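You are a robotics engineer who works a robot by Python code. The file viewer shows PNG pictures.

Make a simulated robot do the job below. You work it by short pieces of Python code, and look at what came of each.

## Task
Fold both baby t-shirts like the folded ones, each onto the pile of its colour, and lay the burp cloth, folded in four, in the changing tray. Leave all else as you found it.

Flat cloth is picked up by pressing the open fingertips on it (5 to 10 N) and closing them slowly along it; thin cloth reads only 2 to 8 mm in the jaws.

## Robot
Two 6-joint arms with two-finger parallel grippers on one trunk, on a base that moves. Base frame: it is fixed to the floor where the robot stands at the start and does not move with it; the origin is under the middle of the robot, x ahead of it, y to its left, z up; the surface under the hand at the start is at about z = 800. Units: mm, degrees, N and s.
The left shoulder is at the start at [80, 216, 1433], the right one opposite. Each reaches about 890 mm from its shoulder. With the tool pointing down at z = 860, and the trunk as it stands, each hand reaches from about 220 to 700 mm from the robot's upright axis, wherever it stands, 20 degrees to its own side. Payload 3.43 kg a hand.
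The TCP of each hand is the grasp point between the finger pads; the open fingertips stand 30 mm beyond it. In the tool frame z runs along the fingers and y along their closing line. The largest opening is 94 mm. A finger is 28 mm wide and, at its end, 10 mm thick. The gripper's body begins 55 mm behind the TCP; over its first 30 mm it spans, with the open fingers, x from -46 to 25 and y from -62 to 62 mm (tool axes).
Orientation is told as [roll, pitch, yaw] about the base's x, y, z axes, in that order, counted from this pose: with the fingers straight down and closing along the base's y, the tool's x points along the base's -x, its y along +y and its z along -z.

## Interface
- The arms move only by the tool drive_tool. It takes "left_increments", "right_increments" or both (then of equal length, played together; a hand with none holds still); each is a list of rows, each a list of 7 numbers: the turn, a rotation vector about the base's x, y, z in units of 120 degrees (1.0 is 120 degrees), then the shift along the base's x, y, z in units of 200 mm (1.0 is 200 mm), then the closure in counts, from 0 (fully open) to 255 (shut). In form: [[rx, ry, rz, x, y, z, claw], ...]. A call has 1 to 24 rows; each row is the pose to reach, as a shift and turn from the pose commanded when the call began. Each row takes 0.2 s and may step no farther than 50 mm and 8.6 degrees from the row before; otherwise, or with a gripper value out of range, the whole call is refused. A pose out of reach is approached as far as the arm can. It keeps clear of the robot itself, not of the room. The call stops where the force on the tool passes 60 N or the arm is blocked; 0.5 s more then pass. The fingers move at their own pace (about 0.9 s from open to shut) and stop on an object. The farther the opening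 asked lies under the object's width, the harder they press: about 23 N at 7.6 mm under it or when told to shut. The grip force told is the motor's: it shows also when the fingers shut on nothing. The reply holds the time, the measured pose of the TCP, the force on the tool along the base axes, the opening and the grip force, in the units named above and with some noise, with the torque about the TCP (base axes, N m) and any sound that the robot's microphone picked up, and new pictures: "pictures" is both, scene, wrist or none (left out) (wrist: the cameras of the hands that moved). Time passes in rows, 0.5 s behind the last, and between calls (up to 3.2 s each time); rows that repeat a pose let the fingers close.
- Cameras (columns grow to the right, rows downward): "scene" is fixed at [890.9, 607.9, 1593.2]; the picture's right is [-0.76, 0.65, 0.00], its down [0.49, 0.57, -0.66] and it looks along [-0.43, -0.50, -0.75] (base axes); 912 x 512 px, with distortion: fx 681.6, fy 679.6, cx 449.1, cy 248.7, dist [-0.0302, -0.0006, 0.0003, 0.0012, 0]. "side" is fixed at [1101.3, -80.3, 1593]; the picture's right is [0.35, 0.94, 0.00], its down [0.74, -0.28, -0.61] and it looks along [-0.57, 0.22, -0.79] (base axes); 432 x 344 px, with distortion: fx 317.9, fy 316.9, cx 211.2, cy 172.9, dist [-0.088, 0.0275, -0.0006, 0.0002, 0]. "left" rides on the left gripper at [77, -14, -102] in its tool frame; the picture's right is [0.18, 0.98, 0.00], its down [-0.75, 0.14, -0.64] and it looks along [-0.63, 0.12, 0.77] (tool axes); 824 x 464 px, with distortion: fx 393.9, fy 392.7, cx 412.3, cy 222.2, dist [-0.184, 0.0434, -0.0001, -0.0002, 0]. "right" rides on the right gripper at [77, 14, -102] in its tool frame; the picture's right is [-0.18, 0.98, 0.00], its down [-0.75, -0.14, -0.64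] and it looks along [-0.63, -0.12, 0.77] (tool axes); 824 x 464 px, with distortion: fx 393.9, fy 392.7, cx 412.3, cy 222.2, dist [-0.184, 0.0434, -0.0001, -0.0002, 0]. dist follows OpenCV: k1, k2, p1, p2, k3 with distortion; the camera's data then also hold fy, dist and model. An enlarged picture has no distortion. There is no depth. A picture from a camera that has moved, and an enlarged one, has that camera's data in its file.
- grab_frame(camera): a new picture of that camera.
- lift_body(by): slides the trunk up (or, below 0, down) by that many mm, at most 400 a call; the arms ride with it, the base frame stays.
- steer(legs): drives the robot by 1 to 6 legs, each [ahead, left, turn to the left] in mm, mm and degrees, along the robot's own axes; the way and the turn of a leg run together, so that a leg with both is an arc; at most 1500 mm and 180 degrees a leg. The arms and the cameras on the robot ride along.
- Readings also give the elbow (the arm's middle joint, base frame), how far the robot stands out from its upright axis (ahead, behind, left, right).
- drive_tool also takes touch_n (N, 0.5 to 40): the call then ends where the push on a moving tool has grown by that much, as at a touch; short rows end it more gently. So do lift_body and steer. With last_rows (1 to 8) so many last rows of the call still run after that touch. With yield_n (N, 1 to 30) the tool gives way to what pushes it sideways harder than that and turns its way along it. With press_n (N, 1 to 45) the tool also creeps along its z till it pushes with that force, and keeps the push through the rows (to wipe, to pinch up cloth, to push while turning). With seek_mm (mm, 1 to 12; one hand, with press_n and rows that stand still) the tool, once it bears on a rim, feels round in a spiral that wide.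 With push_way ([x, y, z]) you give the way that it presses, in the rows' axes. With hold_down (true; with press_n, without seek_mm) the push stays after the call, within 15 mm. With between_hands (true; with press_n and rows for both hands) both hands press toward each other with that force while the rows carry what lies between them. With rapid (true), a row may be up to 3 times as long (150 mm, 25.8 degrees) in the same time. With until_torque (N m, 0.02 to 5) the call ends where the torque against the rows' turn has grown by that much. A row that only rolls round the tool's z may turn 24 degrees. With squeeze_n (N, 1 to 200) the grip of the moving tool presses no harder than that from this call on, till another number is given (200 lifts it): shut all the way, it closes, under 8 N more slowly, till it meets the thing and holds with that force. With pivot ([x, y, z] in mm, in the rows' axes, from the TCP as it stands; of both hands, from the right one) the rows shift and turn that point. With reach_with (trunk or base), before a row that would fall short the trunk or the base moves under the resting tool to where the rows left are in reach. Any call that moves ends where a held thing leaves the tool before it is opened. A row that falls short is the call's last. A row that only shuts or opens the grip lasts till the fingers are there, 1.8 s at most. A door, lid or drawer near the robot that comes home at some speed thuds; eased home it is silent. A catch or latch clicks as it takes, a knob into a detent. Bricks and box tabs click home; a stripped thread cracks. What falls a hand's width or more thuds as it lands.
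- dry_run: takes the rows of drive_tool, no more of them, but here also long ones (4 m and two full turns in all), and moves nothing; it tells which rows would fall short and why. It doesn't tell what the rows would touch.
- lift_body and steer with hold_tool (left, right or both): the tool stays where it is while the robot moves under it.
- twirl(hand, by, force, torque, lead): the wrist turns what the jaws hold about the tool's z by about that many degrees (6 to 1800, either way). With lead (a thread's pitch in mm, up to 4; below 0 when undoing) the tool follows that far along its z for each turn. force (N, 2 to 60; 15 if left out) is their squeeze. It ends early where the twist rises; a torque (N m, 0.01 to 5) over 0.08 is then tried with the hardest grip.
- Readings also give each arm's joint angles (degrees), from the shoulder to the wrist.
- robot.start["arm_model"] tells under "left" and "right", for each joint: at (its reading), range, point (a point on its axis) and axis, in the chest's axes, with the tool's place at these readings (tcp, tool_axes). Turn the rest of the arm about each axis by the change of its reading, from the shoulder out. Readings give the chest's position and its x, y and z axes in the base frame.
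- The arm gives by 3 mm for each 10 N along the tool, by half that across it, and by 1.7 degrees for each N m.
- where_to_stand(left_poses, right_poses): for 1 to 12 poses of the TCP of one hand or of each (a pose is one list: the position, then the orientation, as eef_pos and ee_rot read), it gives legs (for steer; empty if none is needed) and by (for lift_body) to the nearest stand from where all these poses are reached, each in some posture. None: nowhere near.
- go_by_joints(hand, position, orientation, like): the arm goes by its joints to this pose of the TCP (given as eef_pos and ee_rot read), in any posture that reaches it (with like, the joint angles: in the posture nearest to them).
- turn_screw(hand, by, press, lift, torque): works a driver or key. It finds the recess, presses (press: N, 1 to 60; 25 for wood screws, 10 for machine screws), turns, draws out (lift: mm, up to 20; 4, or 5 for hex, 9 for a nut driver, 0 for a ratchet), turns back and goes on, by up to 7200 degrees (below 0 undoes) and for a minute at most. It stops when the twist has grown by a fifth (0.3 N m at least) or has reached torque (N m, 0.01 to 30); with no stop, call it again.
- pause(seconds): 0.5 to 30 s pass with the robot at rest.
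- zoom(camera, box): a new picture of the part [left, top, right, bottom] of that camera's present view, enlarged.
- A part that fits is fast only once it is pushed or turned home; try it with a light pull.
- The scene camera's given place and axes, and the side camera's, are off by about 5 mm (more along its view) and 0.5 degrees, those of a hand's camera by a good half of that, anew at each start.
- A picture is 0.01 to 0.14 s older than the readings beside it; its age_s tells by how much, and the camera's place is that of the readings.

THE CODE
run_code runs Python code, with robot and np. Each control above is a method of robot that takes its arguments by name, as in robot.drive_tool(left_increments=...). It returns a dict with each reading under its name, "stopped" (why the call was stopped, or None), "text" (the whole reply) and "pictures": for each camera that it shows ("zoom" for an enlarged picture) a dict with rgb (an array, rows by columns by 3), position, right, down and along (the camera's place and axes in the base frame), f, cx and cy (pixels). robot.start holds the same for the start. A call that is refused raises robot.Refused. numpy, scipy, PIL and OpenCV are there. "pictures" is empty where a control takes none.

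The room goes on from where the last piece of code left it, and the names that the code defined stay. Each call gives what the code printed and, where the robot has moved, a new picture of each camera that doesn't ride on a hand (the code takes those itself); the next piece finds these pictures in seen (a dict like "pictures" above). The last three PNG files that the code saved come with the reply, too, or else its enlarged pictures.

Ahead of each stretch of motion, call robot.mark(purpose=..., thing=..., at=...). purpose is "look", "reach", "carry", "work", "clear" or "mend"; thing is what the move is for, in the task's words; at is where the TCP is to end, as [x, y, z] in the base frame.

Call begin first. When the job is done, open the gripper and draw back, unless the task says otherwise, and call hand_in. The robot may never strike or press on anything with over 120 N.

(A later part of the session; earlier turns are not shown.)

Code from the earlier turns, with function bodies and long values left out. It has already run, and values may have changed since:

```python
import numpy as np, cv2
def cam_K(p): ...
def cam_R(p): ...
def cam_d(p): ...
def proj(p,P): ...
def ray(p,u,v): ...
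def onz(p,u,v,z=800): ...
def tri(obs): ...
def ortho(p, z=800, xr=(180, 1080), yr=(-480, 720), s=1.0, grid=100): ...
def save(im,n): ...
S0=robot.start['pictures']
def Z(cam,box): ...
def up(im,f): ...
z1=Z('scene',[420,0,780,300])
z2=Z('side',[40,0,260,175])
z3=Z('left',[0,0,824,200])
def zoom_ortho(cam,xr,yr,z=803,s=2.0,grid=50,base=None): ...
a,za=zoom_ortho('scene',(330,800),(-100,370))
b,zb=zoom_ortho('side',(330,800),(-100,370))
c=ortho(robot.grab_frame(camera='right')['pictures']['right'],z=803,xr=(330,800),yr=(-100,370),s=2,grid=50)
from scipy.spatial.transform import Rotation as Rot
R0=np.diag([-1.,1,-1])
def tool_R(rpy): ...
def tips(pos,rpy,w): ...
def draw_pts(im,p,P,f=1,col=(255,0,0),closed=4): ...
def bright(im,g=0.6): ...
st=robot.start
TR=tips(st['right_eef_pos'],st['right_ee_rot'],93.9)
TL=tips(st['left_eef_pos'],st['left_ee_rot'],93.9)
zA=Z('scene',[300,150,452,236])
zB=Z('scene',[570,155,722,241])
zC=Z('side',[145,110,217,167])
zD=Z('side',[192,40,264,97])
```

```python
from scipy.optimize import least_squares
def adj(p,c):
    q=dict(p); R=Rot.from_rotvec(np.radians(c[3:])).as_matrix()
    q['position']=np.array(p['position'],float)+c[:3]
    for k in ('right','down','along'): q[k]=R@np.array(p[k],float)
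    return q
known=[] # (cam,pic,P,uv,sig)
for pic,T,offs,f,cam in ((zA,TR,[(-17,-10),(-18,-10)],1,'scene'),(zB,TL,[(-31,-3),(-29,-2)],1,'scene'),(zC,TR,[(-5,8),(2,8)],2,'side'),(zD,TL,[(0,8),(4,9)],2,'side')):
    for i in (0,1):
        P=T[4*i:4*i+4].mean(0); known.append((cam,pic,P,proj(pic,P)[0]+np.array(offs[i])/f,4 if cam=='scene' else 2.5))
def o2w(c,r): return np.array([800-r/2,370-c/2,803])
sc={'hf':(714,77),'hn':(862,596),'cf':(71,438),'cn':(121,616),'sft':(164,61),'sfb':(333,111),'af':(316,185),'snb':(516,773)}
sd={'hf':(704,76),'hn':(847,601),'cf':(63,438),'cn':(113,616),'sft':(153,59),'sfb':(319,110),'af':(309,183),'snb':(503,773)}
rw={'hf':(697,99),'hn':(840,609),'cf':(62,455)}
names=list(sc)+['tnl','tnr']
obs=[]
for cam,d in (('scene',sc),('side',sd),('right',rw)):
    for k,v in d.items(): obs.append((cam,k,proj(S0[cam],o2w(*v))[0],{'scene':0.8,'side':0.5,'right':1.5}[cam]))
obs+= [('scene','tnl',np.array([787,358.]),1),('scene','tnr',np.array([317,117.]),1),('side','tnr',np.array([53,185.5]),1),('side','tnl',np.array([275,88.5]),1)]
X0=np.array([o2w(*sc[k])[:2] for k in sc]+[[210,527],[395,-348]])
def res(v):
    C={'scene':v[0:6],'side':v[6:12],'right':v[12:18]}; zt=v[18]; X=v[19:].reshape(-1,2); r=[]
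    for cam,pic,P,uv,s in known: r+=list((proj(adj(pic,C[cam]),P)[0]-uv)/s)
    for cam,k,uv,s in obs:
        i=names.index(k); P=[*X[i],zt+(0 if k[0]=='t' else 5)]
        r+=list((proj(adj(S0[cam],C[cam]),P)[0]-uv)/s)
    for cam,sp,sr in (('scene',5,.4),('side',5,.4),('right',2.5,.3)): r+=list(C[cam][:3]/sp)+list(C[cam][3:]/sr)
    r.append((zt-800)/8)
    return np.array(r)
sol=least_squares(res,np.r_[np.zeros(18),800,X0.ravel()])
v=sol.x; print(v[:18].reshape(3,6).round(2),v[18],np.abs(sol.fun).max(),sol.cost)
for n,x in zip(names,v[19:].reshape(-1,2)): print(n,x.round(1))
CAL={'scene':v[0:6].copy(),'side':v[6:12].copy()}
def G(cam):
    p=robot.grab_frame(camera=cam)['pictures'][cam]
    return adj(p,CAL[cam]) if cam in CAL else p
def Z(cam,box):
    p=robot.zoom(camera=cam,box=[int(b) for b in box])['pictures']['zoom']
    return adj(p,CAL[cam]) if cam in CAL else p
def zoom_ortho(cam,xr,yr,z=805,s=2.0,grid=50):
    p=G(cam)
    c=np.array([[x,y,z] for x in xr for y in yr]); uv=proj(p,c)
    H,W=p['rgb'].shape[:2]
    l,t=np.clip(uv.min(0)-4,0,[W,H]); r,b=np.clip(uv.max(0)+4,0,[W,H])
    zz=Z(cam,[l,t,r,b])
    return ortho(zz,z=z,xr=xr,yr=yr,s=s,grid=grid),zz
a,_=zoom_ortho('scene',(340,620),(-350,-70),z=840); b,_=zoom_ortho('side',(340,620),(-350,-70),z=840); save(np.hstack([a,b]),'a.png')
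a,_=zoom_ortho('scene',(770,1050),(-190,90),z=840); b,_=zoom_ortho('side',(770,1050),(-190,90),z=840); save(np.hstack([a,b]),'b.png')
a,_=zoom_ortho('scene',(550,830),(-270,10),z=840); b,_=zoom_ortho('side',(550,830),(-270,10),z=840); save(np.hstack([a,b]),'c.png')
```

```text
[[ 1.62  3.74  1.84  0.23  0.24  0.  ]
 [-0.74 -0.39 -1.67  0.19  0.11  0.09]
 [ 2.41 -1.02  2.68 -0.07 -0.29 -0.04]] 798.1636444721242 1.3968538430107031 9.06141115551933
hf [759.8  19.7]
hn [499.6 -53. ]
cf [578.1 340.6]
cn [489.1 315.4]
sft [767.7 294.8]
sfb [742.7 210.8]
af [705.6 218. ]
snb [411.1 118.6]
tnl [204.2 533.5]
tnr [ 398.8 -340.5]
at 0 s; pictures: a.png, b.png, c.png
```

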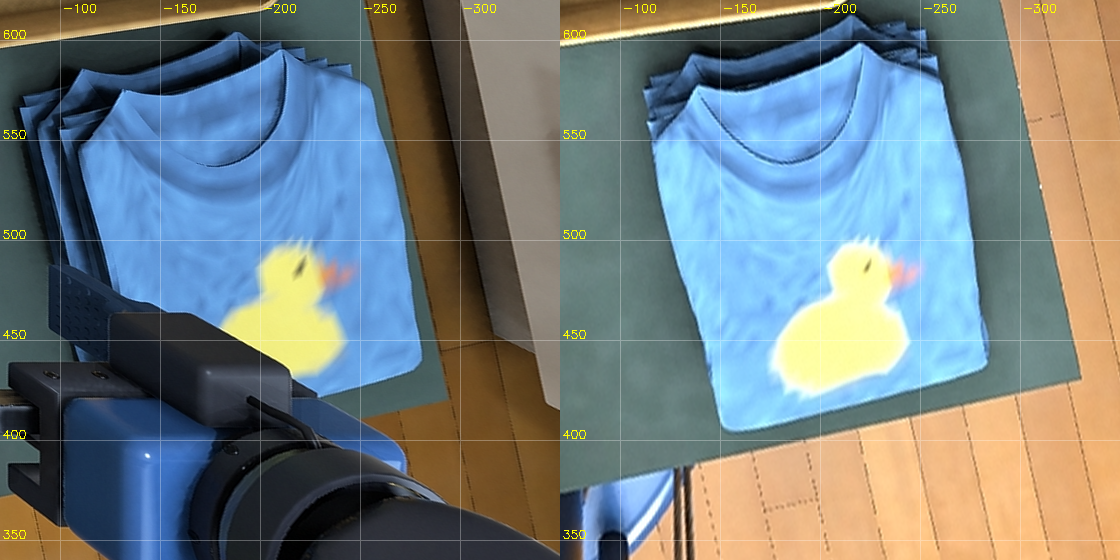

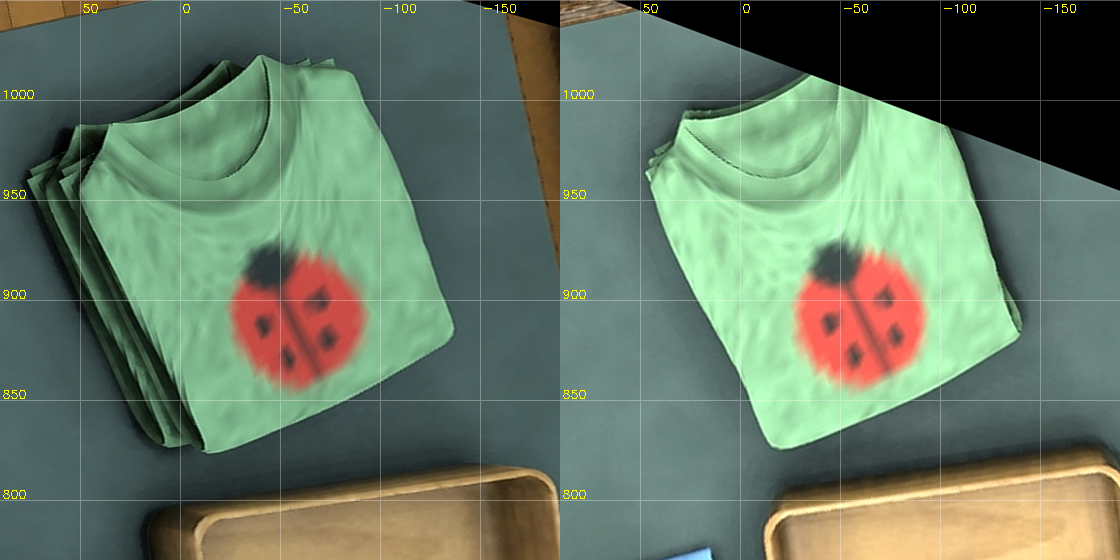

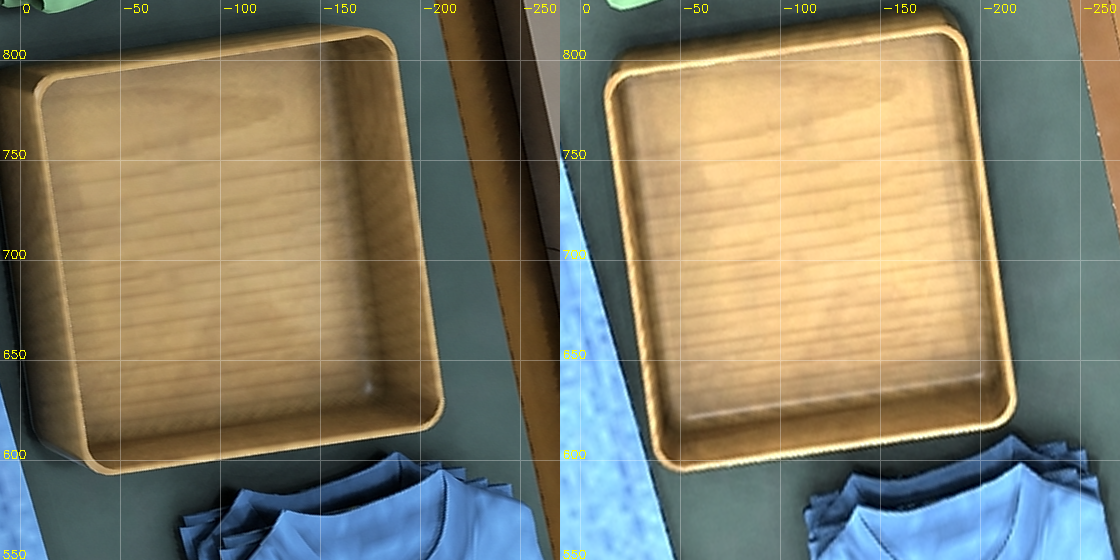

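```python
AM=robot.start['arm_model']
def fk(hand,q):
    m=AM[hand]; T=np.eye(4); pts=[]
    for i in range(7):
        a=np.array(m['axis'][i],float); p=np.array(m['point'][i],float)
        pts.append(T[:3,:3]@p+T[:3,3])
        if i==2: continue
        R=cv2.Rodrigues(a/np.linalg.norm(a)*np.radians(q[i]-m['at'][i]))[0]
        Ti=np.eye(4); Ti[:3,:3]=R; Ti[:3,3]=p-R@p; T=T@Ti
    return T[:3,:3]@np.array(m['tcp'])+T[:3,3], T[:3,:3]@np.array(m['tool_axes']).T, pts
IDX=[0,1,3,4,5,6]
def ik(hand,pos,R,stand,q0=None):
    # stand = (x,y,heading,chest z)
    Rz=Rot.from_euler('z',stand[2],degrees=True).as_matrix()
    p=Rz.T@(np.array(pos,float)-np.array([stand[0],stand[1],stand[3]])); Rc=Rz.T@R
    m=AM[hand]; rg=np.array(m['range'])[IDX]
    if q0 is None: q0=[0,20,0,80,0,-90,0]
    def f(x):
        q=np.zeros(7); q[IDX]=x; a,b,_=fk(hand,q)
        return np.r_[a-p,200*cv2.Rodrigues(b@Rc.T)[0].ravel()]
    s=least_squares(f,np.clip(np.array(q0,float)[IDX],rg[:,0]+.1,rg[:,1]-.1),bounds=(rg[:,0],rg[:,1]),xtol=1e-4,ftol=1e-4,max_nfev=40)
    q=np.zeros(7); q[IDX]=s.x
    el=Rz@fk(hand,q)[2][3]+np.array([stand[0],stand[1],stand[3]])
    return q,float(np.linalg.norm(s.fun)),el
# cords
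def plane(p,a,b):
    o,d1=ray(p,*a); _,d2=ray(p,*b); n=np.cross(d1,d2); return n/np.linalg.norm(n),o
ps=G('scene'); pd=G('side')
n1,o1=plane(ps,(670,0),(572,245)); n2,o2=plane(pd,(114,3),(158,125))
print(z2['f'],z2['cx'],z2['cy'])
n2,o2=plane(adj(z2,CAL['side']),(145,0),(235,245))
for z in (200,500,700,800,1000):
    print(z,np.linalg.solve(np.array([n1,n2,[0,0,1]]),[n1@o1,n2@o2,z]).round(0))
HC=np.array([629.7,-16.6]); U=np.array([-0.2686,0.9632]); V=np.array([0.9632,0.2686])
def sh(s,t,z): return np.r_[HC+s*U+t*V,z]
for stand in [(112,25,14,1433),(112,25,14,1350),(112,25,14,1300),(90,30,14,1300)]:
    print(stand)
    for hand,P,yaw in (('left',sh(245,190,828),-74.4),('right',sh(22,122,828),105.6),('left',sh(245,70,950),-74.4),('left',sh(245,-190,828),-74.4),('left',sh(245,-130,930),-74.4),('right',sh(22,-122,828),105.6),('right',[560,-185,900],13)):
        q,e,el=ik(hand,P,tool_R([0,0,yaw]),stand); print(' ',hand,np.round(P),q.round(0),round(e,1),el.round(0))
```

```text
593.7 336.5 338.7
200 [262. 112. 200.]
500 [110.  76. 500.]
700 [  9.  51. 700.]
800 [-42.  39. 800.]
1000 [-143.   14. 1000.]
(112, 25, 14, 1433)
  left [747. 270. 828.] [-12.  50.   0.  13.   0. -56. -76.] 35.2 [ 438.  262. 1228.]
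  right [741.  37. 828.] [ -8.  37.   0.  35.  -0. -72. -84.] 0.0 [ 472.  -72. 1167.]
  left [631. 238. 950.] [ -16.   23.    0.   81.    0. -104.  -73.] 0.0 [ 314.  248. 1115.]
  left [381. 168. 828.] [-33. -15.   0. 104.   0. -89. -55.] 0.0 [  82.  273. 1074.]
  left [439. 184. 930.] [ -27.   -6.    0.  115.    0. -109.  -62.] 0.0 [ 134.  254. 1069.]
  right [506. -28. 828.] [-13.  -9.   0.  99.   0. -90. -78.] 0.0 [ 224. -174. 1069.]
  right [ 560 -185  900] [  18.   -6.    0.  109.   -0. -103.  -17.] 0.0 [ 243. -165. 1069.]
(112, 25, 14, 1350)
  left [747. 270. 828.] [-12.  57.   0.  13.   0. -69. -76.] 2.5 [ 460.  262. 1182.]
  right [741.  37. 828.] [ -8.  31.   0.  60.   0. -92. -84.] 0.0 [ 446.  -82. 1060.]
  left [631. 238. 950.] [ -16.   26.    0.   91.    0. -115.  -73.] 8.5 [ 328.  248. 1040.]
  left [381. 168. 828.] [ -33.  -15.    0.  119.    0. -104.  -55.] 0.0 [ 82. 273. 991.]
  left [439. 184. 930.] [ -27.   -6.    0.  128.    0. -115.  -62.] 26.3 [133. 254. 986.]
  right [506. -28. 828.] [ -13.   -9.    0.  114.    0. -105.  -78.] 0.0 [ 225. -173.  986.]
  right [ 560 -185  900] [  18.   -4.    0.  121.   -0. -115.  -17.] 10.0 [ 253. -166.  986.]
(112, 25, 14, 1300)
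  left [747. 270. 828.] [-12.  48.   0.  39.   0. -87. -76.] 0.0 [ 432.  262. 1086.]
  right [741.  37. 828.] [  -8.   31.    0.   69.    0. -101.  -84.] 0.0 [ 446.  -82. 1010.]
  left [631. 238. 950.] [ -16.   26.    0.   97.    0. -115.  -73.] 36.9 [329. 248. 990.]
  left [381. 168. 828.] [ -33.  -13.    0.  127.    0. -114.  -55.] 0.0 [ 92. 269. 939.]
  left [439. 184. 930.] [ -27.   -8.    0.  135.    0. -115.  -62.] 53.0 [127. 256. 936.]
  right [506. -28. 828.] [ -13.   -7.    0.  121.    0. -114.  -78.] 0.0 [ 236. -168.  936.]
  right [ 560 -185  900] [  18.   -5.    0.  129.   -0. -115.  -17.] 37.1 [ 245. -165.  936.]
(90, 30, 14, 1300)
  left [747. 270. 828.] [-13.  61.   0.  12.   0. -73. -75.] 1.4 [ 451.  265. 1158.]
  right [741.  37. 828.] [ -7.  35.   0.  63.   0. -98. -85.] 0.0 [ 442.  -76. 1024.]
  left [631. 238. 950.] [ -16.   30.    0.   90.    0. -115.  -72.] 28.6 [ 331.  250. 1007.]
  left [381. 168. 828.] [ -33.  -10.    0.  124.    0. -114.  -56.] 0.0 [ 92. 266. 937.]
  left [439. 184. 930.] [ -27.   -4.    0.  131.    0. -115.  -62.] 52.9 [129. 255. 936.]
  right [506. -28. 828.] [ -11.   -4.    0.  118.    0. -114.  -81.] 0.0 [ 229. -155.  936.]
  right [ 560 -185  900] [  18.   -2.    0.  125.   -0. -115.  -17.] 36.6 [ 246. -162.  937.]
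at 0 s; pictures: none, as the robot has not moved
```

```python
z1c=adj(z1,CAL['scene']); z2c=adj(z2,CAL['side'])
sc_c=[((356,0),(265,348)),((385,0),(273,352)),((445,0),(371,402)),((570,0),(411,421)),((640,170),(541,490))]
sd_c=[((207,275),(312,610)),((230,290),(320,595)),((260,310),(343,555)),((290,0),(470,490)),((410,0),(462,245)),((455,60),(484,240))]
for i,a in enumerate(sc_c):
    for j,b in enumerate(sd_c):
        n1,o1=plane(z1c,*a); n2,o2=plane(z2c,np.array(b[0])/2,np.array(b[1])/2)
        P=[np.linalg.solve(np.array([n1,n2,[0,0,1]]),[n1@o1,n2@o2,z])[:2] for z in (300,780,1200)]
        if max(np.linalg.norm(p) for p in P)<330: print(i,j,[p.round(0) for p in P])
print(robot.where_to_stand(left_poses=[[747,270,828,0,0,-74.4],[381,168,828,0,0,-74.4]],right_poses=[[741,37,828,0,0,105.6],[506,-28,828,0,0,105.6]]))
print(robot.where_to_stand(right_poses=[[929,-43,870,0,0,25]]))
print(robot.where_to_stand(left_poses=[[800,580,835,0,0,25]]))
```

```text
0 0 [array([ 156., -157.]), array([  62., -147.]), array([ -21., -138.])]
0 1 [array([ 172., -145.]), array([  82., -131.]), array([   4., -119.])]
0 2 [array([246., -89.]), array([ 122., -102.]), array([  13., -112.])]
1 0 [array([ 150., -157.]), array([  21., -148.]), array([ -91., -140.])]
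1 1 [array([ 167., -145.]), array([  45., -132.]), array([ -62., -121.])]
1 2 [array([249., -89.]), array([  87., -103.]), array([ -54., -115.])]
2 0 [array([-164., -170.]), array([-149., -155.]), array([-137., -142.])]
2 1 [array([-139., -152.]), array([-123., -136.]), array([-108., -122.])]
2 2 [array([ -68., -100.]), array([ -86., -109.]), array([-101., -116.])]
2 3 [array([207., 100.]), array([117.,  39.]), array([ 39., -14.])]
2 4 [array([215., 106.]), array([181.,  86.]), array([152.,  68.])]
2 5 [array([211., 104.]), array([195.,  96.]), array([181.,  89.])]
3 3 [array([187., 100.]), array([-33.,  41.]), array([-225.,  -11.])]
3 4 [array([202., 108.]), array([ 80., 100.]), array([-27.,  92.])]
3 5 [array([198., 106.]), array([104., 112.]), array([ 22., 117.])]
4 4 [array([-157.,  157.]), array([-170.,  133.]), array([-181.,  113.])]
4 5 [array([-139.,  165.]), array([-129.,  153.]), array([-120.,  142.])]
{'stopped': None, 'text': 'legs: [[150.0, 75.0, 0.0]]\nby: -100.0', 'legs': [[150.0, 75.0, 0.0]], 'by': -100.0, 'pictures': {}}
{'stopped': None, 'text': 'legs: [[150.0, -75.0, 0.0], [0.0, 0.0, 60.0]]\nby: -200.0', 'legs': [[150.0, -75.0, 0.0], [0.0, 0.0, 60.0]], 'by': -200.0, 'pictures': {}}
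{'stopped': None, 'text': 'legs: [[150.0, 75.0, 0.0], [0.0, 0.0, -15.0]]\nby: -200.0', 'legs': [[150.0, 75.0, 0.0], [0.0, 0.0, -15.0]], 'by': -200.0, 'pictures': {}}
at 0 s; pictures: scene, side
```

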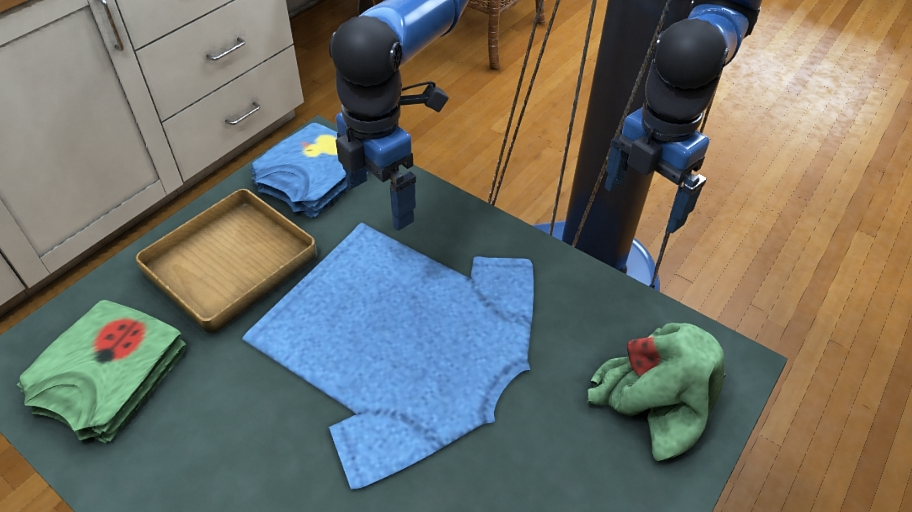

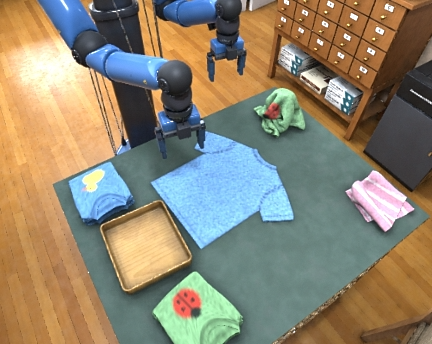

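```python
def Rax(axis,deg):
    a=np.array(axis,float); a=np.r_[a,0] if len(a)==2 else a
    return Rot.from_rotvec(a/np.linalg.norm(a)*np.radians(deg)).as_matrix()
def lean(R,dirxy,deg):
    # fingers swing from straight down toward dirxy by deg
    d=np.array([dirxy[0],dirxy[1],0.]); return Rax(np.cross([0,0,-1.],d),deg)@R
def tcp(tip,R): return np.array(tip,float)-30*R[:,2]
RL=tool_R([0,0,-74.4]); RR=tool_R([0,0,105.6])
for stand in [(154,-12,13,1433),(154,-12,13,1470),(154,-12,13,1400)]:
    print(stand)
    for nm,hand,P,R in (('far pick','left',sh(255,192,800),RL),('far pick','right',sh(22,112,800),RR),('far top','left',sh(255,70,890),lean(RL,V,20)),('far end','left',sh(255,-20,820),lean(RL,V,45)),('far end','right',sh(22,40,820),lean(RR,V,45)),
        ('near pick','left',sh(255,-192,800),RL),('near pick','right',sh(22,-112,800),RR),('near top','left',sh(255,-70,890),RL),('near end','left',sh(255,20,820),lean(RL,-V,40)),('near end','right',sh(22,-40,820),lean(RR,-V,40))):
        q,e,el=ik(hand,tcp(P,R),R,stand); print(' ',nm,hand,np.round(P),q.round(0),round(e,1),el.round(0))
```

```text
(154, -12, 13, 1433)
  far pick left [746. 281. 800.] [ -6.  49.   0.  12.   0. -60. -81.] 6.6 [ 479.  250. 1223.]
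  far pick right [732.  35. 800.] [-15.  29.   0.  50.   0. -79. -78.] 0.0 [ 463. -108. 1133.]
  far top left [629. 248. 890.] [-11.   2.   0. 101.  -5. -84. -76.] 0.0 [ 234.  217. 1072.]
  far end left [542. 224. 820.] [-24. -22.   0. 101. -29. -41. -48.] 0.0 [  83.  235. 1084.]
  far end right [662.  15. 820.] [-25. -10.   0.  91. -24. -41. -55.] 0.0 [ 260. -220. 1070.]
  near pick left [376. 177. 800.] [-24. -25.   0. 112.   0. -87. -63.] 0.0 [  67.  239. 1089.]
  near pick right [516. -25. 800.] [-24.  -9.   0. 100.   0. -90. -68.] 0.0 [ 263. -218. 1070.]
  near top left [494. 210. 890.] [ -14.   -6.    0.  113.    0. -107.  -73.] 0.0 [ 179.  216. 1069.]
  near end left [580. 234. 820.] [ -7.  46.   0.  12.   6. -96. -82.] 9.0 [ 467.  247. 1207.]
  near end right [585.  -6. 820.] [ -15.   33.    0.   37.    8. -108.  -78.] 0.0 [ 480.  -98. 1147.]
(154, -12, 13, 1470)
  far pick left [746. 281. 800.] [ -6.  46.   0.  12.   0. -54. -81.] 23.9 [ 467.  249. 1244.]
  far pick right [732.  35. 800.] [-15.  33.   0.  35.   0. -68. -78.] 0.0 [ 483.  -97. 1187.]
  far top left [629. 248. 890.] [-11.   2.   0.  95.  -5. -78. -76.] 0.0 [ 232.  217. 1109.]
  far end left [542. 224. 820.] [-24. -20.   0.  93. -33. -35. -43.] 0.0 [  95.  232. 1117.]
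  far end right [662.  15. 820.] [-25.  -8.   0.  83. -28. -35. -50.] 0.0 [ 269. -213. 1106.]
  near pick left [376. 177. 800.] [-24. -23.   0. 104.   0. -81. -63.] 0.0 [  75.  238. 1123.]
  near pick right [516. -25. 800.] [-24.  -8.   0.  92.   0. -84. -68.] 0.0 [ 268. -214. 1106.]
  near top left [494. 210. 890.] [ -14.   -7.    0.  107.    0. -100.  -73.] 0.0 [ 175.  216. 1106.]
  near end left [580. 234. 820.] [ -7.  43.   0.  12.   6. -90. -82.] 25.5 [ 457.  246. 1232.]
  near end right [585.  -6. 820.] [-15.  41.   0.  12.   8. -92. -80.] 6.6 [ 517.  -79. 1223.]
(154, -12, 13, 1400)
  far pick left [746. 281. 800.] [ -6.  42.   0.  32.   0. -74. -81.] 0.0 [ 452.  247. 1157.]
  far pick right [732.  35. 800.] [-15.  27.   0.  59.   0. -86. -78.] 0.0 [ 454. -112. 1093.]
  far top left [629. 248. 890.] [-11.   3.   0. 106.  -5. -90. -77.] 0.0 [ 240.  218. 1040.]
  far end left [542. 224. 820.] [-24. -24.   0. 108. -26. -46. -52.] 0.0 [  75.  236. 1053.]
  far end right [662.  15. 820.] [-25. -11.   0.  98. -22. -47. -58.] 0.0 [ 254. -225. 1037.]
  near pick left [376. 177. 800.] [-24. -25.   0. 118.   0. -93. -63.] 0.0 [  64.  240. 1057.]
  near pick right [516. -25. 800.] [-24. -10.   0. 106.   0. -96. -68.] 0.0 [ 261. -219. 1037.]
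  near top left [494. 210. 890.] [ -14.   -5.    0.  118.    0. -113.  -73.] 0.0 [ 187.  216. 1036.]
  near end left [580. 234. 820.] [  -7.   40.    0.   29.    6. -109.  -81.] 0.0 [ 444.  244. 1147.]
  near end right [585.  -6. 820.] [ -15.   31.    0.   45.    9. -115.  -77.] 8.2 [ 472. -103. 1107.]
at 0 s; pictures: none, as the robot has not moved
```

```python
from scipy.interpolate import PchipInterpolator, CubicSpline
from scipy.spatial.transform import Slerp
LAST=dict(robot.start); CLAW={'left':0,'right':0}
def note(r,show=True):
    global LAST
    for k,v in r.items():
        if k not in ('pictures',): LAST[k]=v
    if show:
        print('t',r.get('time_s'),'stopped:',r.get('stopped'))
        for h in ('left','right'):
            if h+'_eef_pos' in r: print(' ',h,'tip',tip(h).round(1),'rot',r[h+'_ee_rot'],'F',r.get(h+'_ft_force'),'w',r.get(h+'_gripper_width'),'g',r.get(h+'_gripper_force'))
        known=('time_s','left_','right_','trunk travel','robot x','stands out','chest')
        extra=[l for l in r['text'].split('\n') if not l.startswith(known)]
        if extra: print('  |',' | '.join(extra))
    return r
def curR(h): return tool_R(LAST[h+'_ee_rot'])
def tip(h): return np.array(LAST[h+'_eef_pos'])+30*curR(h)[:,2]
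def stand(): return (*LAST['robot x, y, heading'],LAST['chest position'][2])
def claw(w): return float(np.clip(255*(1-w/94.),0,255))
def make_rows(W,n=None,step=35,ease=True,ts=None,astep=7.5):
    # W: hand -> list of (tip, R or None, width or None); same count for each hand
    K=len(next(iter(W.values()))); D={}
    for h,w in W.items():
        P=[tip(h)]; Rs=[curR(h)]; C=[CLAW[h]]
        for p,R,wd in w:
            P.append(P[-1] if p is None else np.array(p,float)); Rs.append(Rs[-1] if R is None else R); C.append(C[-1] if wd is None else claw(wd))
        D[h]=(np.array(P),Rot.from_matrix(np.array(Rs)),np.array(C))
    if ts is None:
        seg=np.zeros(K)
        for P,Rs,C in D.values():
            seg=np.maximum(seg,np.linalg.norm(np.diff(P,axis=0),axis=1)/step)
            seg=np.maximum(seg,np.degrees((Rs[1:]*Rs[:-1].inv()).magnitude())/astep)
        seg=np.maximum(seg,0.6)
    else: seg=np.array(ts,float)
    T=np.r_[0,np.cumsum(seg)]
    n0=n or int(np.ceil(T[-1]+(1.5 if ease else 0)))
    for nn in range(n0,200):
        u=np.arange(1,nn+1)/nn
        if ease and nn>3:
            wv=np.minimum(1,np.minimum(np.arange(1,nn+1),np.arange(nn,0,-1))/2.2); u=np.cumsum(wv)/wv.sum()
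        t=np.clip(u*T[-1],0,T[-1]); out={}; ok=True
        for h,(P,Rs,C) in D.items():
            p=PchipInterpolator(T,P)(t); R=Slerp(T,Rs)(t); c=np.interp(t,T,C)
            pos=p-30*R.as_matrix()[:,:,2]
            allp=np.vstack([LAST[h+'_eef_pos'],pos]); allR=Rot.concatenate([Rs[0],R])
            if np.linalg.norm(np.diff(allp,axis=0),axis=1).max()>49 or np.degrees((allR[1:]*allR[:-1].inv()).magnitude()).max()>8.4: ok=False
            out[h]=(pos,R,c)
        if ok or RAPID: return out
RAPID=False
def to_inc(h,pos,R,c,p0,R0_):
    return [[*(np.degrees((R[i]*R0_.inv()).as_rotvec())/120),*((pos[i]-p0)/200),float(c[i])] for i in range(len(pos))]
def play(out,show=True,dry=False,hold=0,**kw):
    n=len(next(iter(out.values()))[0])
    if hold:
        out={h:(np.vstack([p]+[p[-1:]]*hold),Rot.concatenate([R]+[R[-1]]*hold),np.r_[c,[c[-1]]*hold]) for h,(p,R,c) in out.items()}; n+=hold
    base={h:(np.array(LAST[h+'_eef_pos'],float),Rot.from_matrix(curR(h))) for h in out}
    if dry:
        idx=np.unique(np.linspace(0,n-1,min(n,24)).round().astype(int))
        a={h+'_increments':[[float(x) for x in row] for row in to_inc(h,p[idx],R[idx],c[idx],*base[h])] for h,(p,R,c) in out.items()}
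        r=robot.dry_run(**a); print('dry',n,'rows:',r['text']); return r
    parts=int(np.ceil(n/24)); edges=np.linspace(0,n,parts+1).round().astype(int)
    for a0,a1 in zip(edges[:-1],edges[1:]):
        a={h+'_increments':[[float(x) for x in row] for row in to_inc(h,p[a0:a1],R[a0:a1],c[a0:a1],*base[h])] for h,(p,R,c) in out.items()}
        r=note(robot.drive_tool(**a,**kw),show)
        for h,(p,R,c) in out.items(): CLAW[h]=float(c[a1-1]); base[h]=(p[a1-1],R[a1-1])
        if r['stopped']: break
    return r
def go(L=None,R=None,n=None,step=35,ease=True,ts=None,astep=7.5,**kw):
    W={}
    if L: W['left']=L
    if R: W['right']=R
    return play(make_rows(W,n,step,ease,ts,astep),**kw)
def fl(p): return [float(x) for x in p]
robot.mark(purpose='reach',thing='blue baby t-shirt',at=fl(tcp(sh(255,192,800),RL)))
r=note(robot.steer(legs=[[152,-27,13.3]]))
print(r['text'])
```

```text
t 2.1 stopped: None
  left tip [340.9 334.1 949.2] rot [0.0, 0.0, 13.7] F [-1.1, 0.2, -0.3] w 93.9 g 0.0
  right tip [655.9 165.9 946. ] rot [-0.1, 0.0, 13.7] F [-0.7, -0.2, -0.1] w 93.9 g 0.1
time_s: 2.1
left_eef_pos: [340.9, 334.1, 979.2]
left_ee_rot: [0.0, 0.0, 13.7]
left_ft_force: [-1.1, 0.2, -0.3]
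left_ft_torque: [0.01, -0.03, -0.02]
left_gripper_width: 93.9
left_gripper_force: 0.0
left_joint angles: [21.7, -23.1, 0.0, 137.6, 0.0, -114.5, -21.7]
left_elbow: [92.3, 159.7, 1083.3]
right_eef_pos: [655.9, 166.0, 976.0]
right_ee_rot: [-0.1, 0.0, 13.7]
right_ft_force: [-0.7, -0.2, -0.1]
right_ft_torque: [0.01, 0.02, -0.02]
right_gripper_width: 93.9
right_gripper_force: 0.1
right_joint angles: [-30.8, 28.9, 0.0, 76.3, 0.0, -105.1, 30.8]
right_elbow: [433.4, -55.7, 1134.9]
trunk travel left (down, up): [-764.0, 76.0]
robot x, y, heading: [156.4, -9.1, 13.8]
stands out: [580.0, 393.0, 351.0, 334.0]
chest position: [153.2, -9.1, 1432.2]
chest axes: [[0.9717, 0.2362, 0.0019], [-0.2362, 0.9717, -0.0003], [-0.0019, -0.0001, 1.0]]
at 2 s; pictures: scene, side
```

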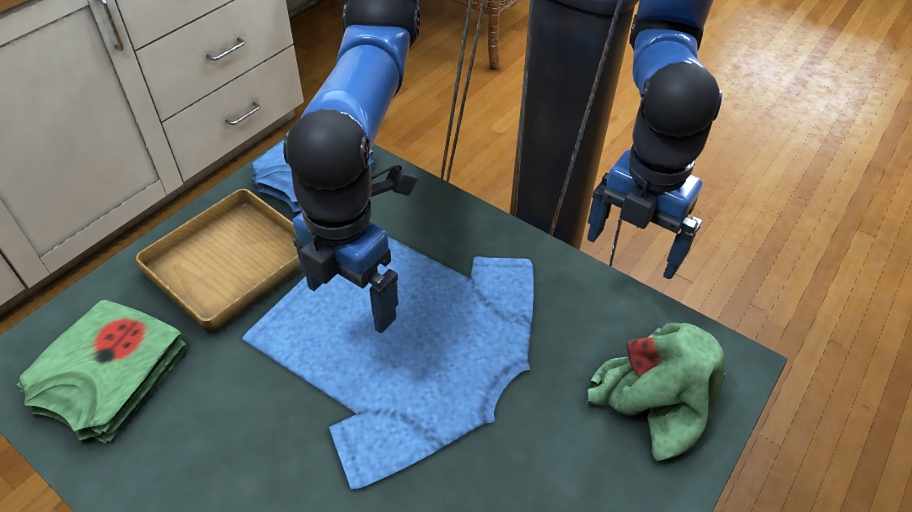

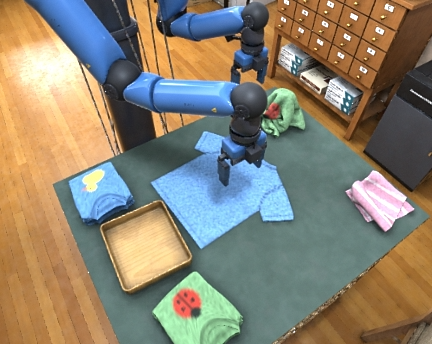

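```python
PL=sh(254,182,814); PR=sh(20,109,814)
def approach(h,P,R,w,up=45,frac=0.75):
    p0=tip(h); mid=p0+(P-p0)*frac; mid[2]=max(P[2]+up,mid[2])
    Rm=Slerp([0,1],Rot.from_matrix([curR(h),R]))(min(1,frac+0.1)).as_matrix()
    return [(mid,Rm,w),(P,R,w)]
WL=approach('left',PL,RL,36,up=70); WR=approach('right',PR,RR,36,up=70)
go(L=WL,R=WR,dry=True)
```

```text
dry 16 rows: left hand would fall short: row 3 (row 3: joint 5 at its end (1 is at the shoulder); short by 10.0 mm and 2.0 degrees; another posture of the arm reaches the last pose; with reach_with the robot looks for a place from which the rows are in reach)
at 2 s; pictures: scene, side
```

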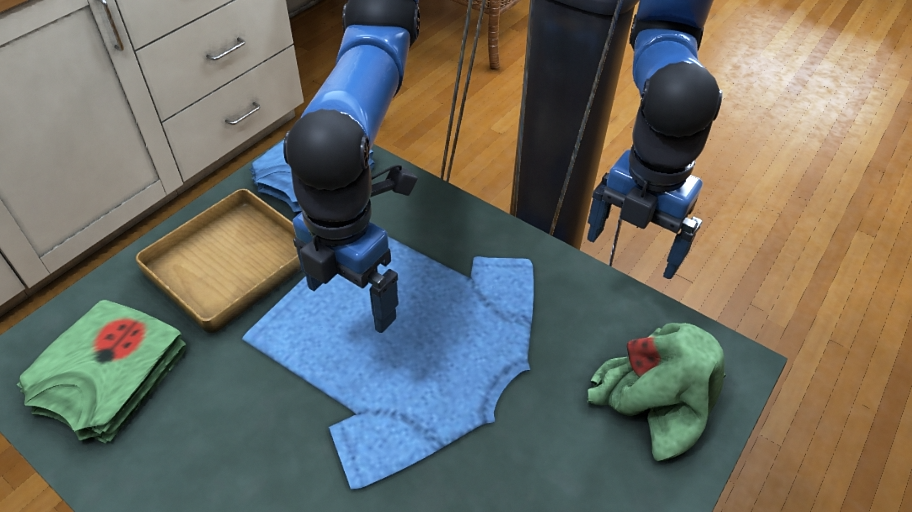

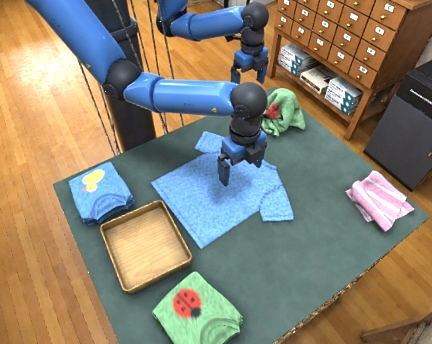

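```python
def slerpR(Ra,Rb,f): return Slerp([0,1],Rot.from_matrix([Ra,Rb]))(f).as_matrix()
def via(h,P,R,w,fr,zs):
    p0=tip(h); out=[]
    for f,z in zip(fr,zs):
        m=p0+(np.array(P)-p0)*f; m[2]=z; out.append((m,slerpR(curR(h),R,min(1,f*1.1)),w))
    return out+[(P,R,w)]
WL=via('left',PL,RL,36,[0.25,0.85],[912,858]); WR=via('right',PR,RR,36,[0.25,0.85],[925,862])
r=go(L=WL,R=WR,dry=True)
if 'short' not in r['text']:
    r=go(L=WL,R=WR,pictures='wrist'); print(r['text'])
    save(np.vstack([r['pictures']['left']['rgb'],r['pictures']['right']['rgb']]),'a.png')
```

```text
dry 16 rows: every row is in reach
t 5.8 stopped: None
  left tip [739.5 273.9 813. ] rot [0.0, -0.3, -74.2] F [0.5, 0.6, 0.0] w 36.1 g 0.0
  right tip [732.1  32.4 812.8] rot [0.3, 0.0, 105.6] F [0.4, 0.2, 0.3] w 36.1 g 0.1
  | left joints allow a turn about the tool's z of: [90.0, -250.0] | right joints allow a turn about the tool's z of: [250.0, -90.0]
time_s: 5.8
left_eef_pos: [739.5, 274.1, 843.0]
left_ee_rot: [0.0, -0.3, -74.2]
left_ft_force: [0.5, 0.6, 0.0]
left_ft_torque: [0.01, 0.01, -0.01]
left_gripper_width: 36.1
left_gripper_force: 0.0
left_joint angles: [-7.9, 43.1, 0.0, 26.6, 0.3, -69.7, -80.2]
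left_elbow: [456.7, 245.1, 1193.2]
right_eef_pos: [732.3, 32.4, 842.8]
right_ee_rot: [0.3, 0.0, 105.6]
right_ft_force: [0.4, 0.2, 0.3]
right_ft_torque: [-0.01, -0.01, 0.02]
right_gripper_width: 36.1
right_gripper_force: 0.1
right_joint angles: [-13.7, 26.4, 0.0, 56.6, 0.1, -83.3, -78.2]
right_elbow: [457.0, -109.4, 1122.9]
left joints allow a turn about the tool's z of: [90.0, -250.0]
right joints allow a turn about the tool's z of: [250.0, -90.0]
trunk travel left (down, up): [-764.0, 76.0]
robot x, y, heading: [156.7, -9.1, 13.7]
stands out: [683.0, 392.0, 332.0, 334.0]
chest position: [155.8, -9.2, 1432.2]
chest axes: [[0.9718, 0.2359, 0.0001], [-0.2359, 0.9718, -0.0002], [-0.0002, 0.0002, 1.0]]
at 6 s; pictures: scene, side, a.png
```

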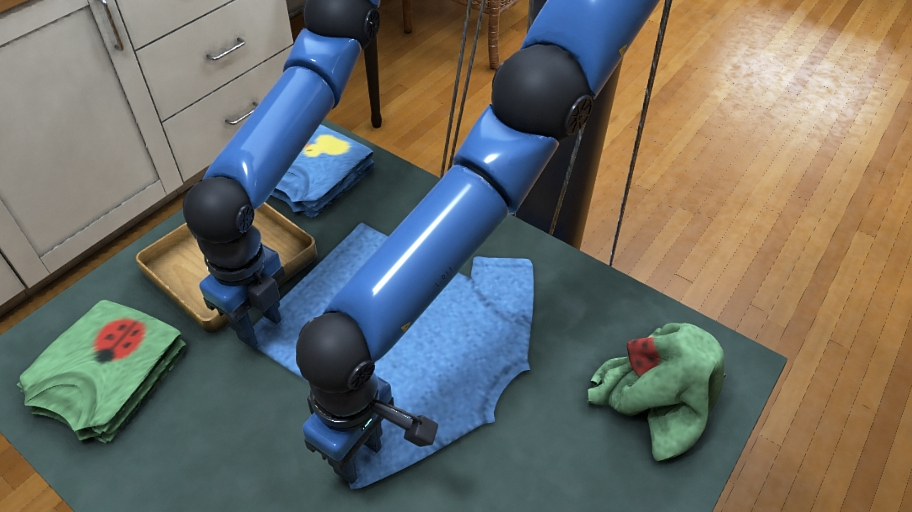

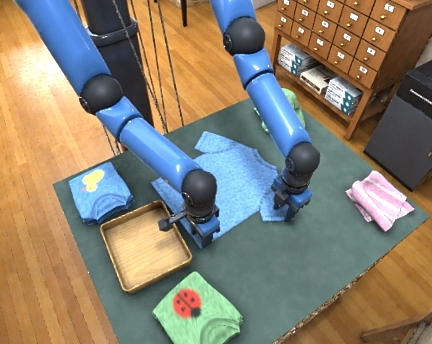

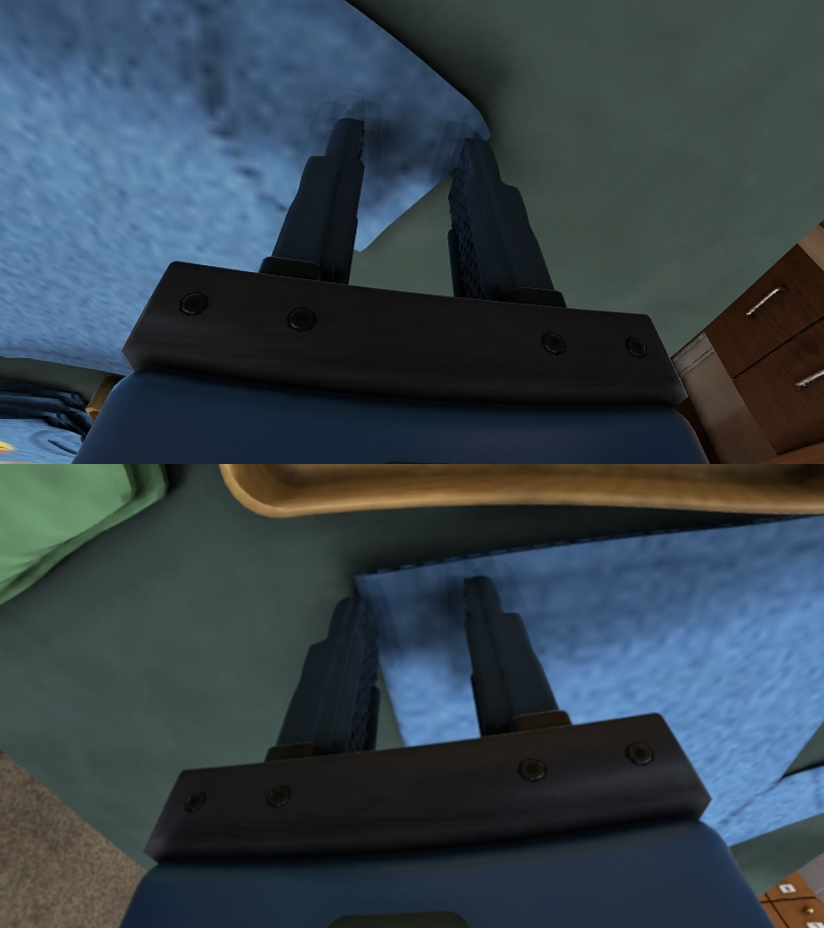

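```python
def foot(h,z,d=(0,0),w=None):
    T=tips(LAST[h+'_eef_pos'],LAST[h+'_ee_rot'],w or LAST[h+'_gripper_width']); T[:,2]=z; T[:,:2]+=np.array(d); return T
def wrist_view(z=803,names=('left','right'),box=(230,0,600,260)):
    ims=[]
    for h in names:
        p=Z(h,box); im=bright(p['rgb'],0.7)
        draw_pts(im,p,foot(h,z)); draw_pts(im,p,tips(LAST[h+'_eef_pos'],LAST[h+'_ee_rot'],LAST[h+'_gripper_width']),col=(255,255,0)); ims.append(im)
    return np.vstack(ims)
save(wrist_view(),'a.png')
```

```text
at 6 s; pictures: a.png
```

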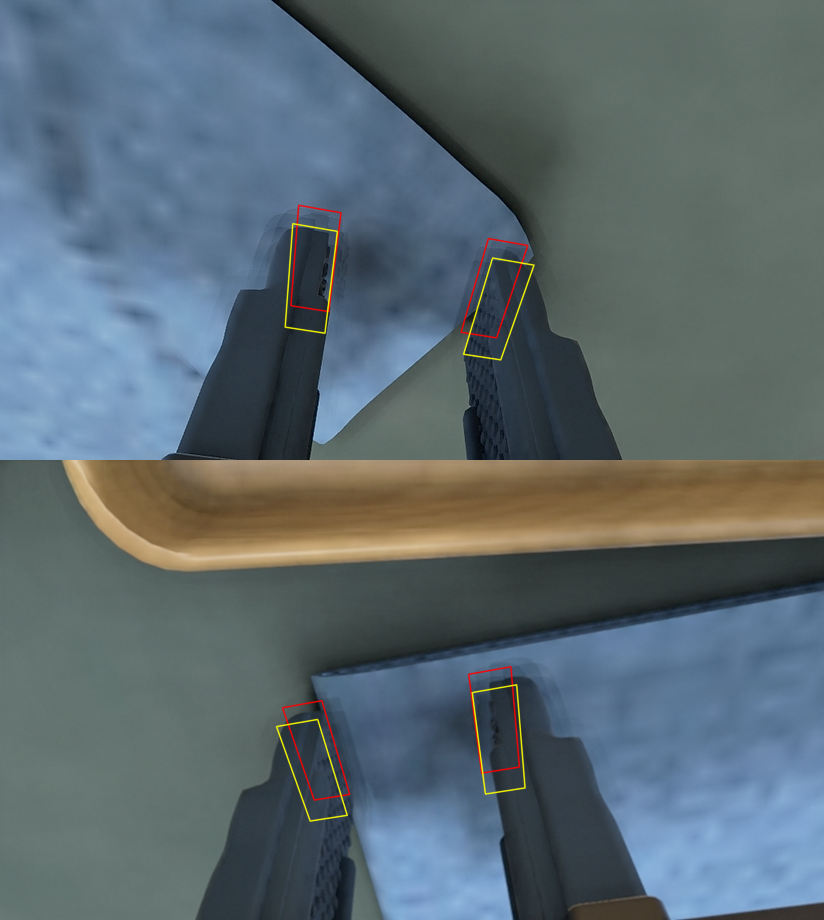

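```python
def pinch(spec,press=7,nwait=4,nclose=8,**kw):
    # spec: hand -> (shift while landing (3), shift while closing (3))
    out={}
    for h,(d0,d1) in spec.items():
        p0=np.array(LAST[h+'_eef_pos'],float); d0=np.array(d0,float); d1=np.array(d1,float)
        pos=[p0+d0*min(1,(i+1)/2) for i in range(nwait)]+[p0+d0+d1*(i+1)/nclose for i in range(nclose)]+[p0+d0+d1]*2
        c=[CLAW[h]]*nwait+[CLAW[h]+(255-CLAW[h])*(i+1)/nclose for i in range(nclose)]+[255]*2
        out[h]=(np.array(pos),Rot.from_matrix([curR(h)]*len(pos)),np.array(c))
    return play(out,press_n=press,**kw)
V3=np.r_[V,0]; U3=np.r_[U,0]; DZ=np.array([0,0,1.])
robot.mark(purpose='reach',thing='blue baby t-shirt',at=fl(sh(254,166,830)))
r=pinch({'left':(-6*DZ,-15*V3),'right':(-6*DZ-5*V3,-15*V3)},nwait=5)
print(r['text'])
def wrists(names=('left','right'),box=(200,0,620,300)):
    return np.vstack([bright(Z(h,box)['rgb'],0.7) for h in names])
save(wrists(),'a.png')
```

```text
t 6.7 stopped: None
  left tip [739.7 274.6 803.7] rot [0.0, -0.3, -74.2] F [0.0, -0.1, 1.4] w 36.1 g 0.1
  right tip [727.7  30.2 803.5] rot [0.2, 0.0, 105.6] F [1.5, 0.1, 2.3] w 35.9 g 0.0
  | left hand out of reach, approached as far as the arm can: row 2 (row 2: the arm is stretched; short by 0.0 mm and 0.0 degrees) | left joints allow a turn about the tool's z of: [0.0, -10.0] | right joints allow a turn about the tool's z of: [250.0, -90.0]
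time_s: 6.7
left_eef_pos: [739.7, 274.8, 833.7]
left_ee_rot: [0.0, -0.3, -74.2]
left_ft_force: [0.0, -0.1, 1.4]
left_ft_torque: [-0.02, -0.04, 0.0]
left_gripper_width: 36.1
left_gripper_force: 0.1
left_joint angles: [-7.9, 47.4, 0.0, 15.9, 0.3, -63.2, -80.3]
left_elbow: [474.5, 251.4, 1218.2]
left hand out of reach, approached as far as the arm can: row 2 (row 2: the arm is stretched; short by 0.0 mm and 0.0 degrees)
right_eef_pos: [727.8, 30.2, 833.5]
right_ee_rot: [0.2, 0.0, 105.6]
right_ft_force: [1.5, 0.1, 2.3]
right_ft_torque: [-0.03, 0.0, 0.03]
right_gripper_width: 35.9
right_gripper_force: 0.0
right_joint angles: [-13.8, 25.9, 0.0, 55.4, 0.0, -81.5, -78.0]
right_elbow: [455.2, -109.8, 1121.2]
left joints allow a turn about the tool's z of: [0.0, -10.0]
right joints allow a turn about the tool's z of: [250.0, -90.0]
trunk travel left (down, up): [-764.0, 76.0]
robot x, y, heading: [156.8, -9.1, 13.7]
stands out: [683.0, 392.0, 332.0, 334.0]
chest position: [156.3, -9.4, 1432.2]
chest axes: [[0.9718, 0.2359, -0.0001], [-0.2359, 0.9718, 0.0], [0.0001, 0.0, 1.0]]
at 7 s; pictures: scene, side, a.png
```

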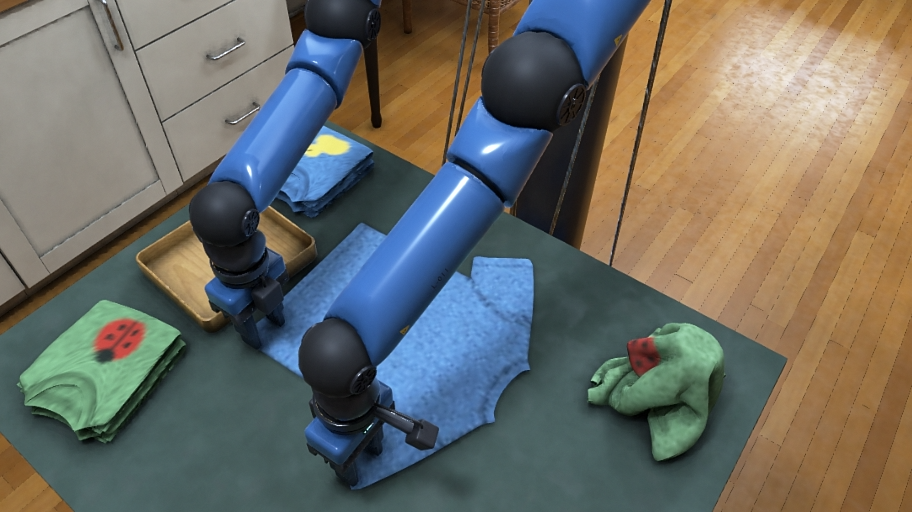

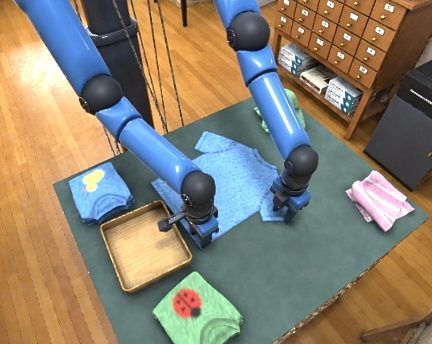

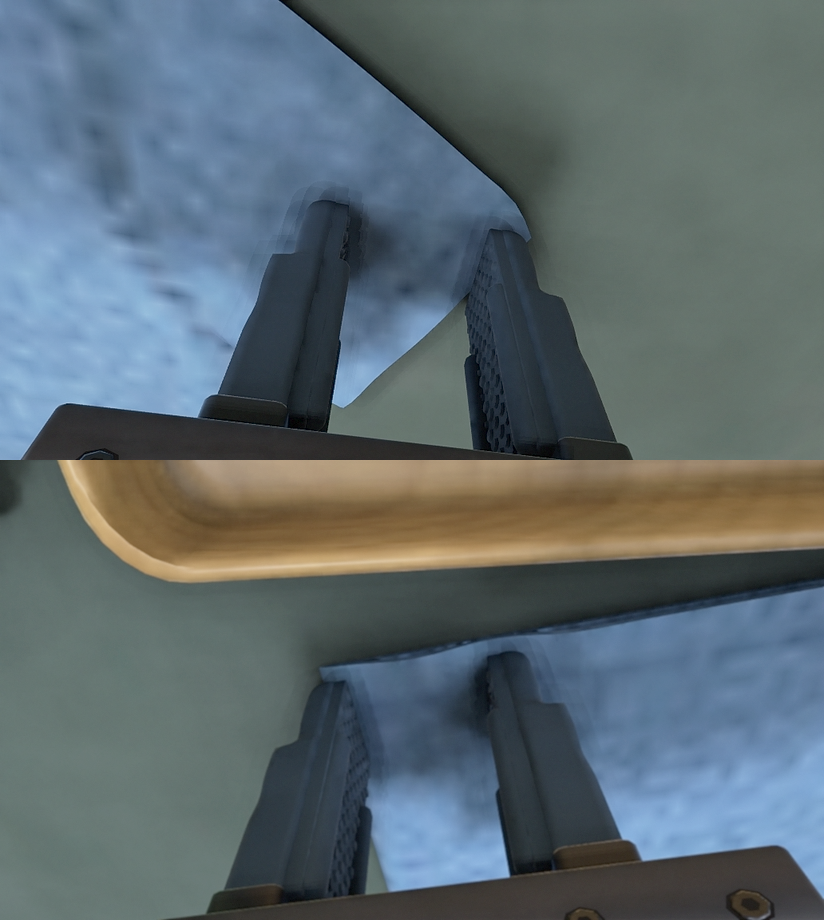

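```python
CLAW['left']=claw(36); CLAW['right']=claw(36)
r=note(robot.lift_body(by=-25,hold_tool='both'))
r=pinch({'left':(0*DZ,-15*V3),'right':(0*DZ,-15*V3)},nwait=3)
print(r['text'])
save(wrists(),'a.png')
```

```text
t 7.2 stopped: None
  left tip [739.7 274.6 803.5] rot [0.0, -0.3, -74.2] F [0.3, -0.4, 1.4] w 36.1 g 0.0
  right tip [727.5  30.1 803.4] rot [0.2, 0.0, 105.6] F [1.4, 0.6, 1.8] w 35.9 g 0.0
  | left hand out of reach, approached as far as the arm can: row 1
t 7.8 stopped: None
  left tip [739.  274.4 802.9] rot [0.1, -0.3, -74.2] F [1.6, 1.1, 2.4] w 36.1 g 0.0
  right tip [727.6  30.1 803.1] rot [0.3, 0.1, 105.6] F [1.0, 0.5, 4.7] w 35.9 g 0.2
  | left hand out of reach, approached as far as the arm can: row 2 (row 2: the arm is stretched; short by 0.0 mm and 0.0 degrees) | left joints allow a turn about the tool's z of: [50.0, -30.0] | right joints allow a turn about the tool's z of: [250.0, -90.0]
time_s: 7.8
left_eef_pos: [738.9, 274.5, 832.9]
left_ee_rot: [0.1, -0.3, -74.2]
left_ft_force: [1.6, 1.1, 2.4]
left_ft_torque: [0.04, -0.03, 0.02]
left_gripper_width: 36.1
left_gripper_force: 0.0
left_joint angles: [-7.9, 48.4, 0.0, 13.4, 0.3, -61.7, -80.2]
left_elbow: [476.2, 250.0, 1222.0]
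left hand out of reach, approached as far as the arm can: row 2 (row 2: the arm is stretched; short by 0.0 mm and 0.0 degrees)
right_eef_pos: [727.7, 30.2, 833.1]
right_ee_rot: [0.3, 0.1, 105.6]
right_ft_force: [1.0, 0.5, 4.7]
right_ft_torque: [-0.03, 0.02, 0.04]
right_gripper_width: 35.9
right_gripper_force: 0.2
right_joint angles: [-13.8, 26.1, 0.0, 54.8, 0.0, -81.2, -78.0]
right_elbow: [457.0, -109.2, 1124.9]
left joints allow a turn about the tool's z of: [50.0, -30.0]
right joints allow a turn about the tool's z of: [250.0, -90.0]
trunk travel left (down, up): [-764.0, 76.0]
robot x, y, heading: [156.7, -9.1, 13.7]
stands out: [682.0, 392.0, 332.0, 334.0]
chest position: [155.5, -9.6, 1432.5]
chest axes: [[0.9718, 0.2358, 0.0004], [-0.2358, 0.9718, 0.0], [-0.0004, -0.0001, 1.0]]
at 8 s; pictures: scene, side, a.png
```

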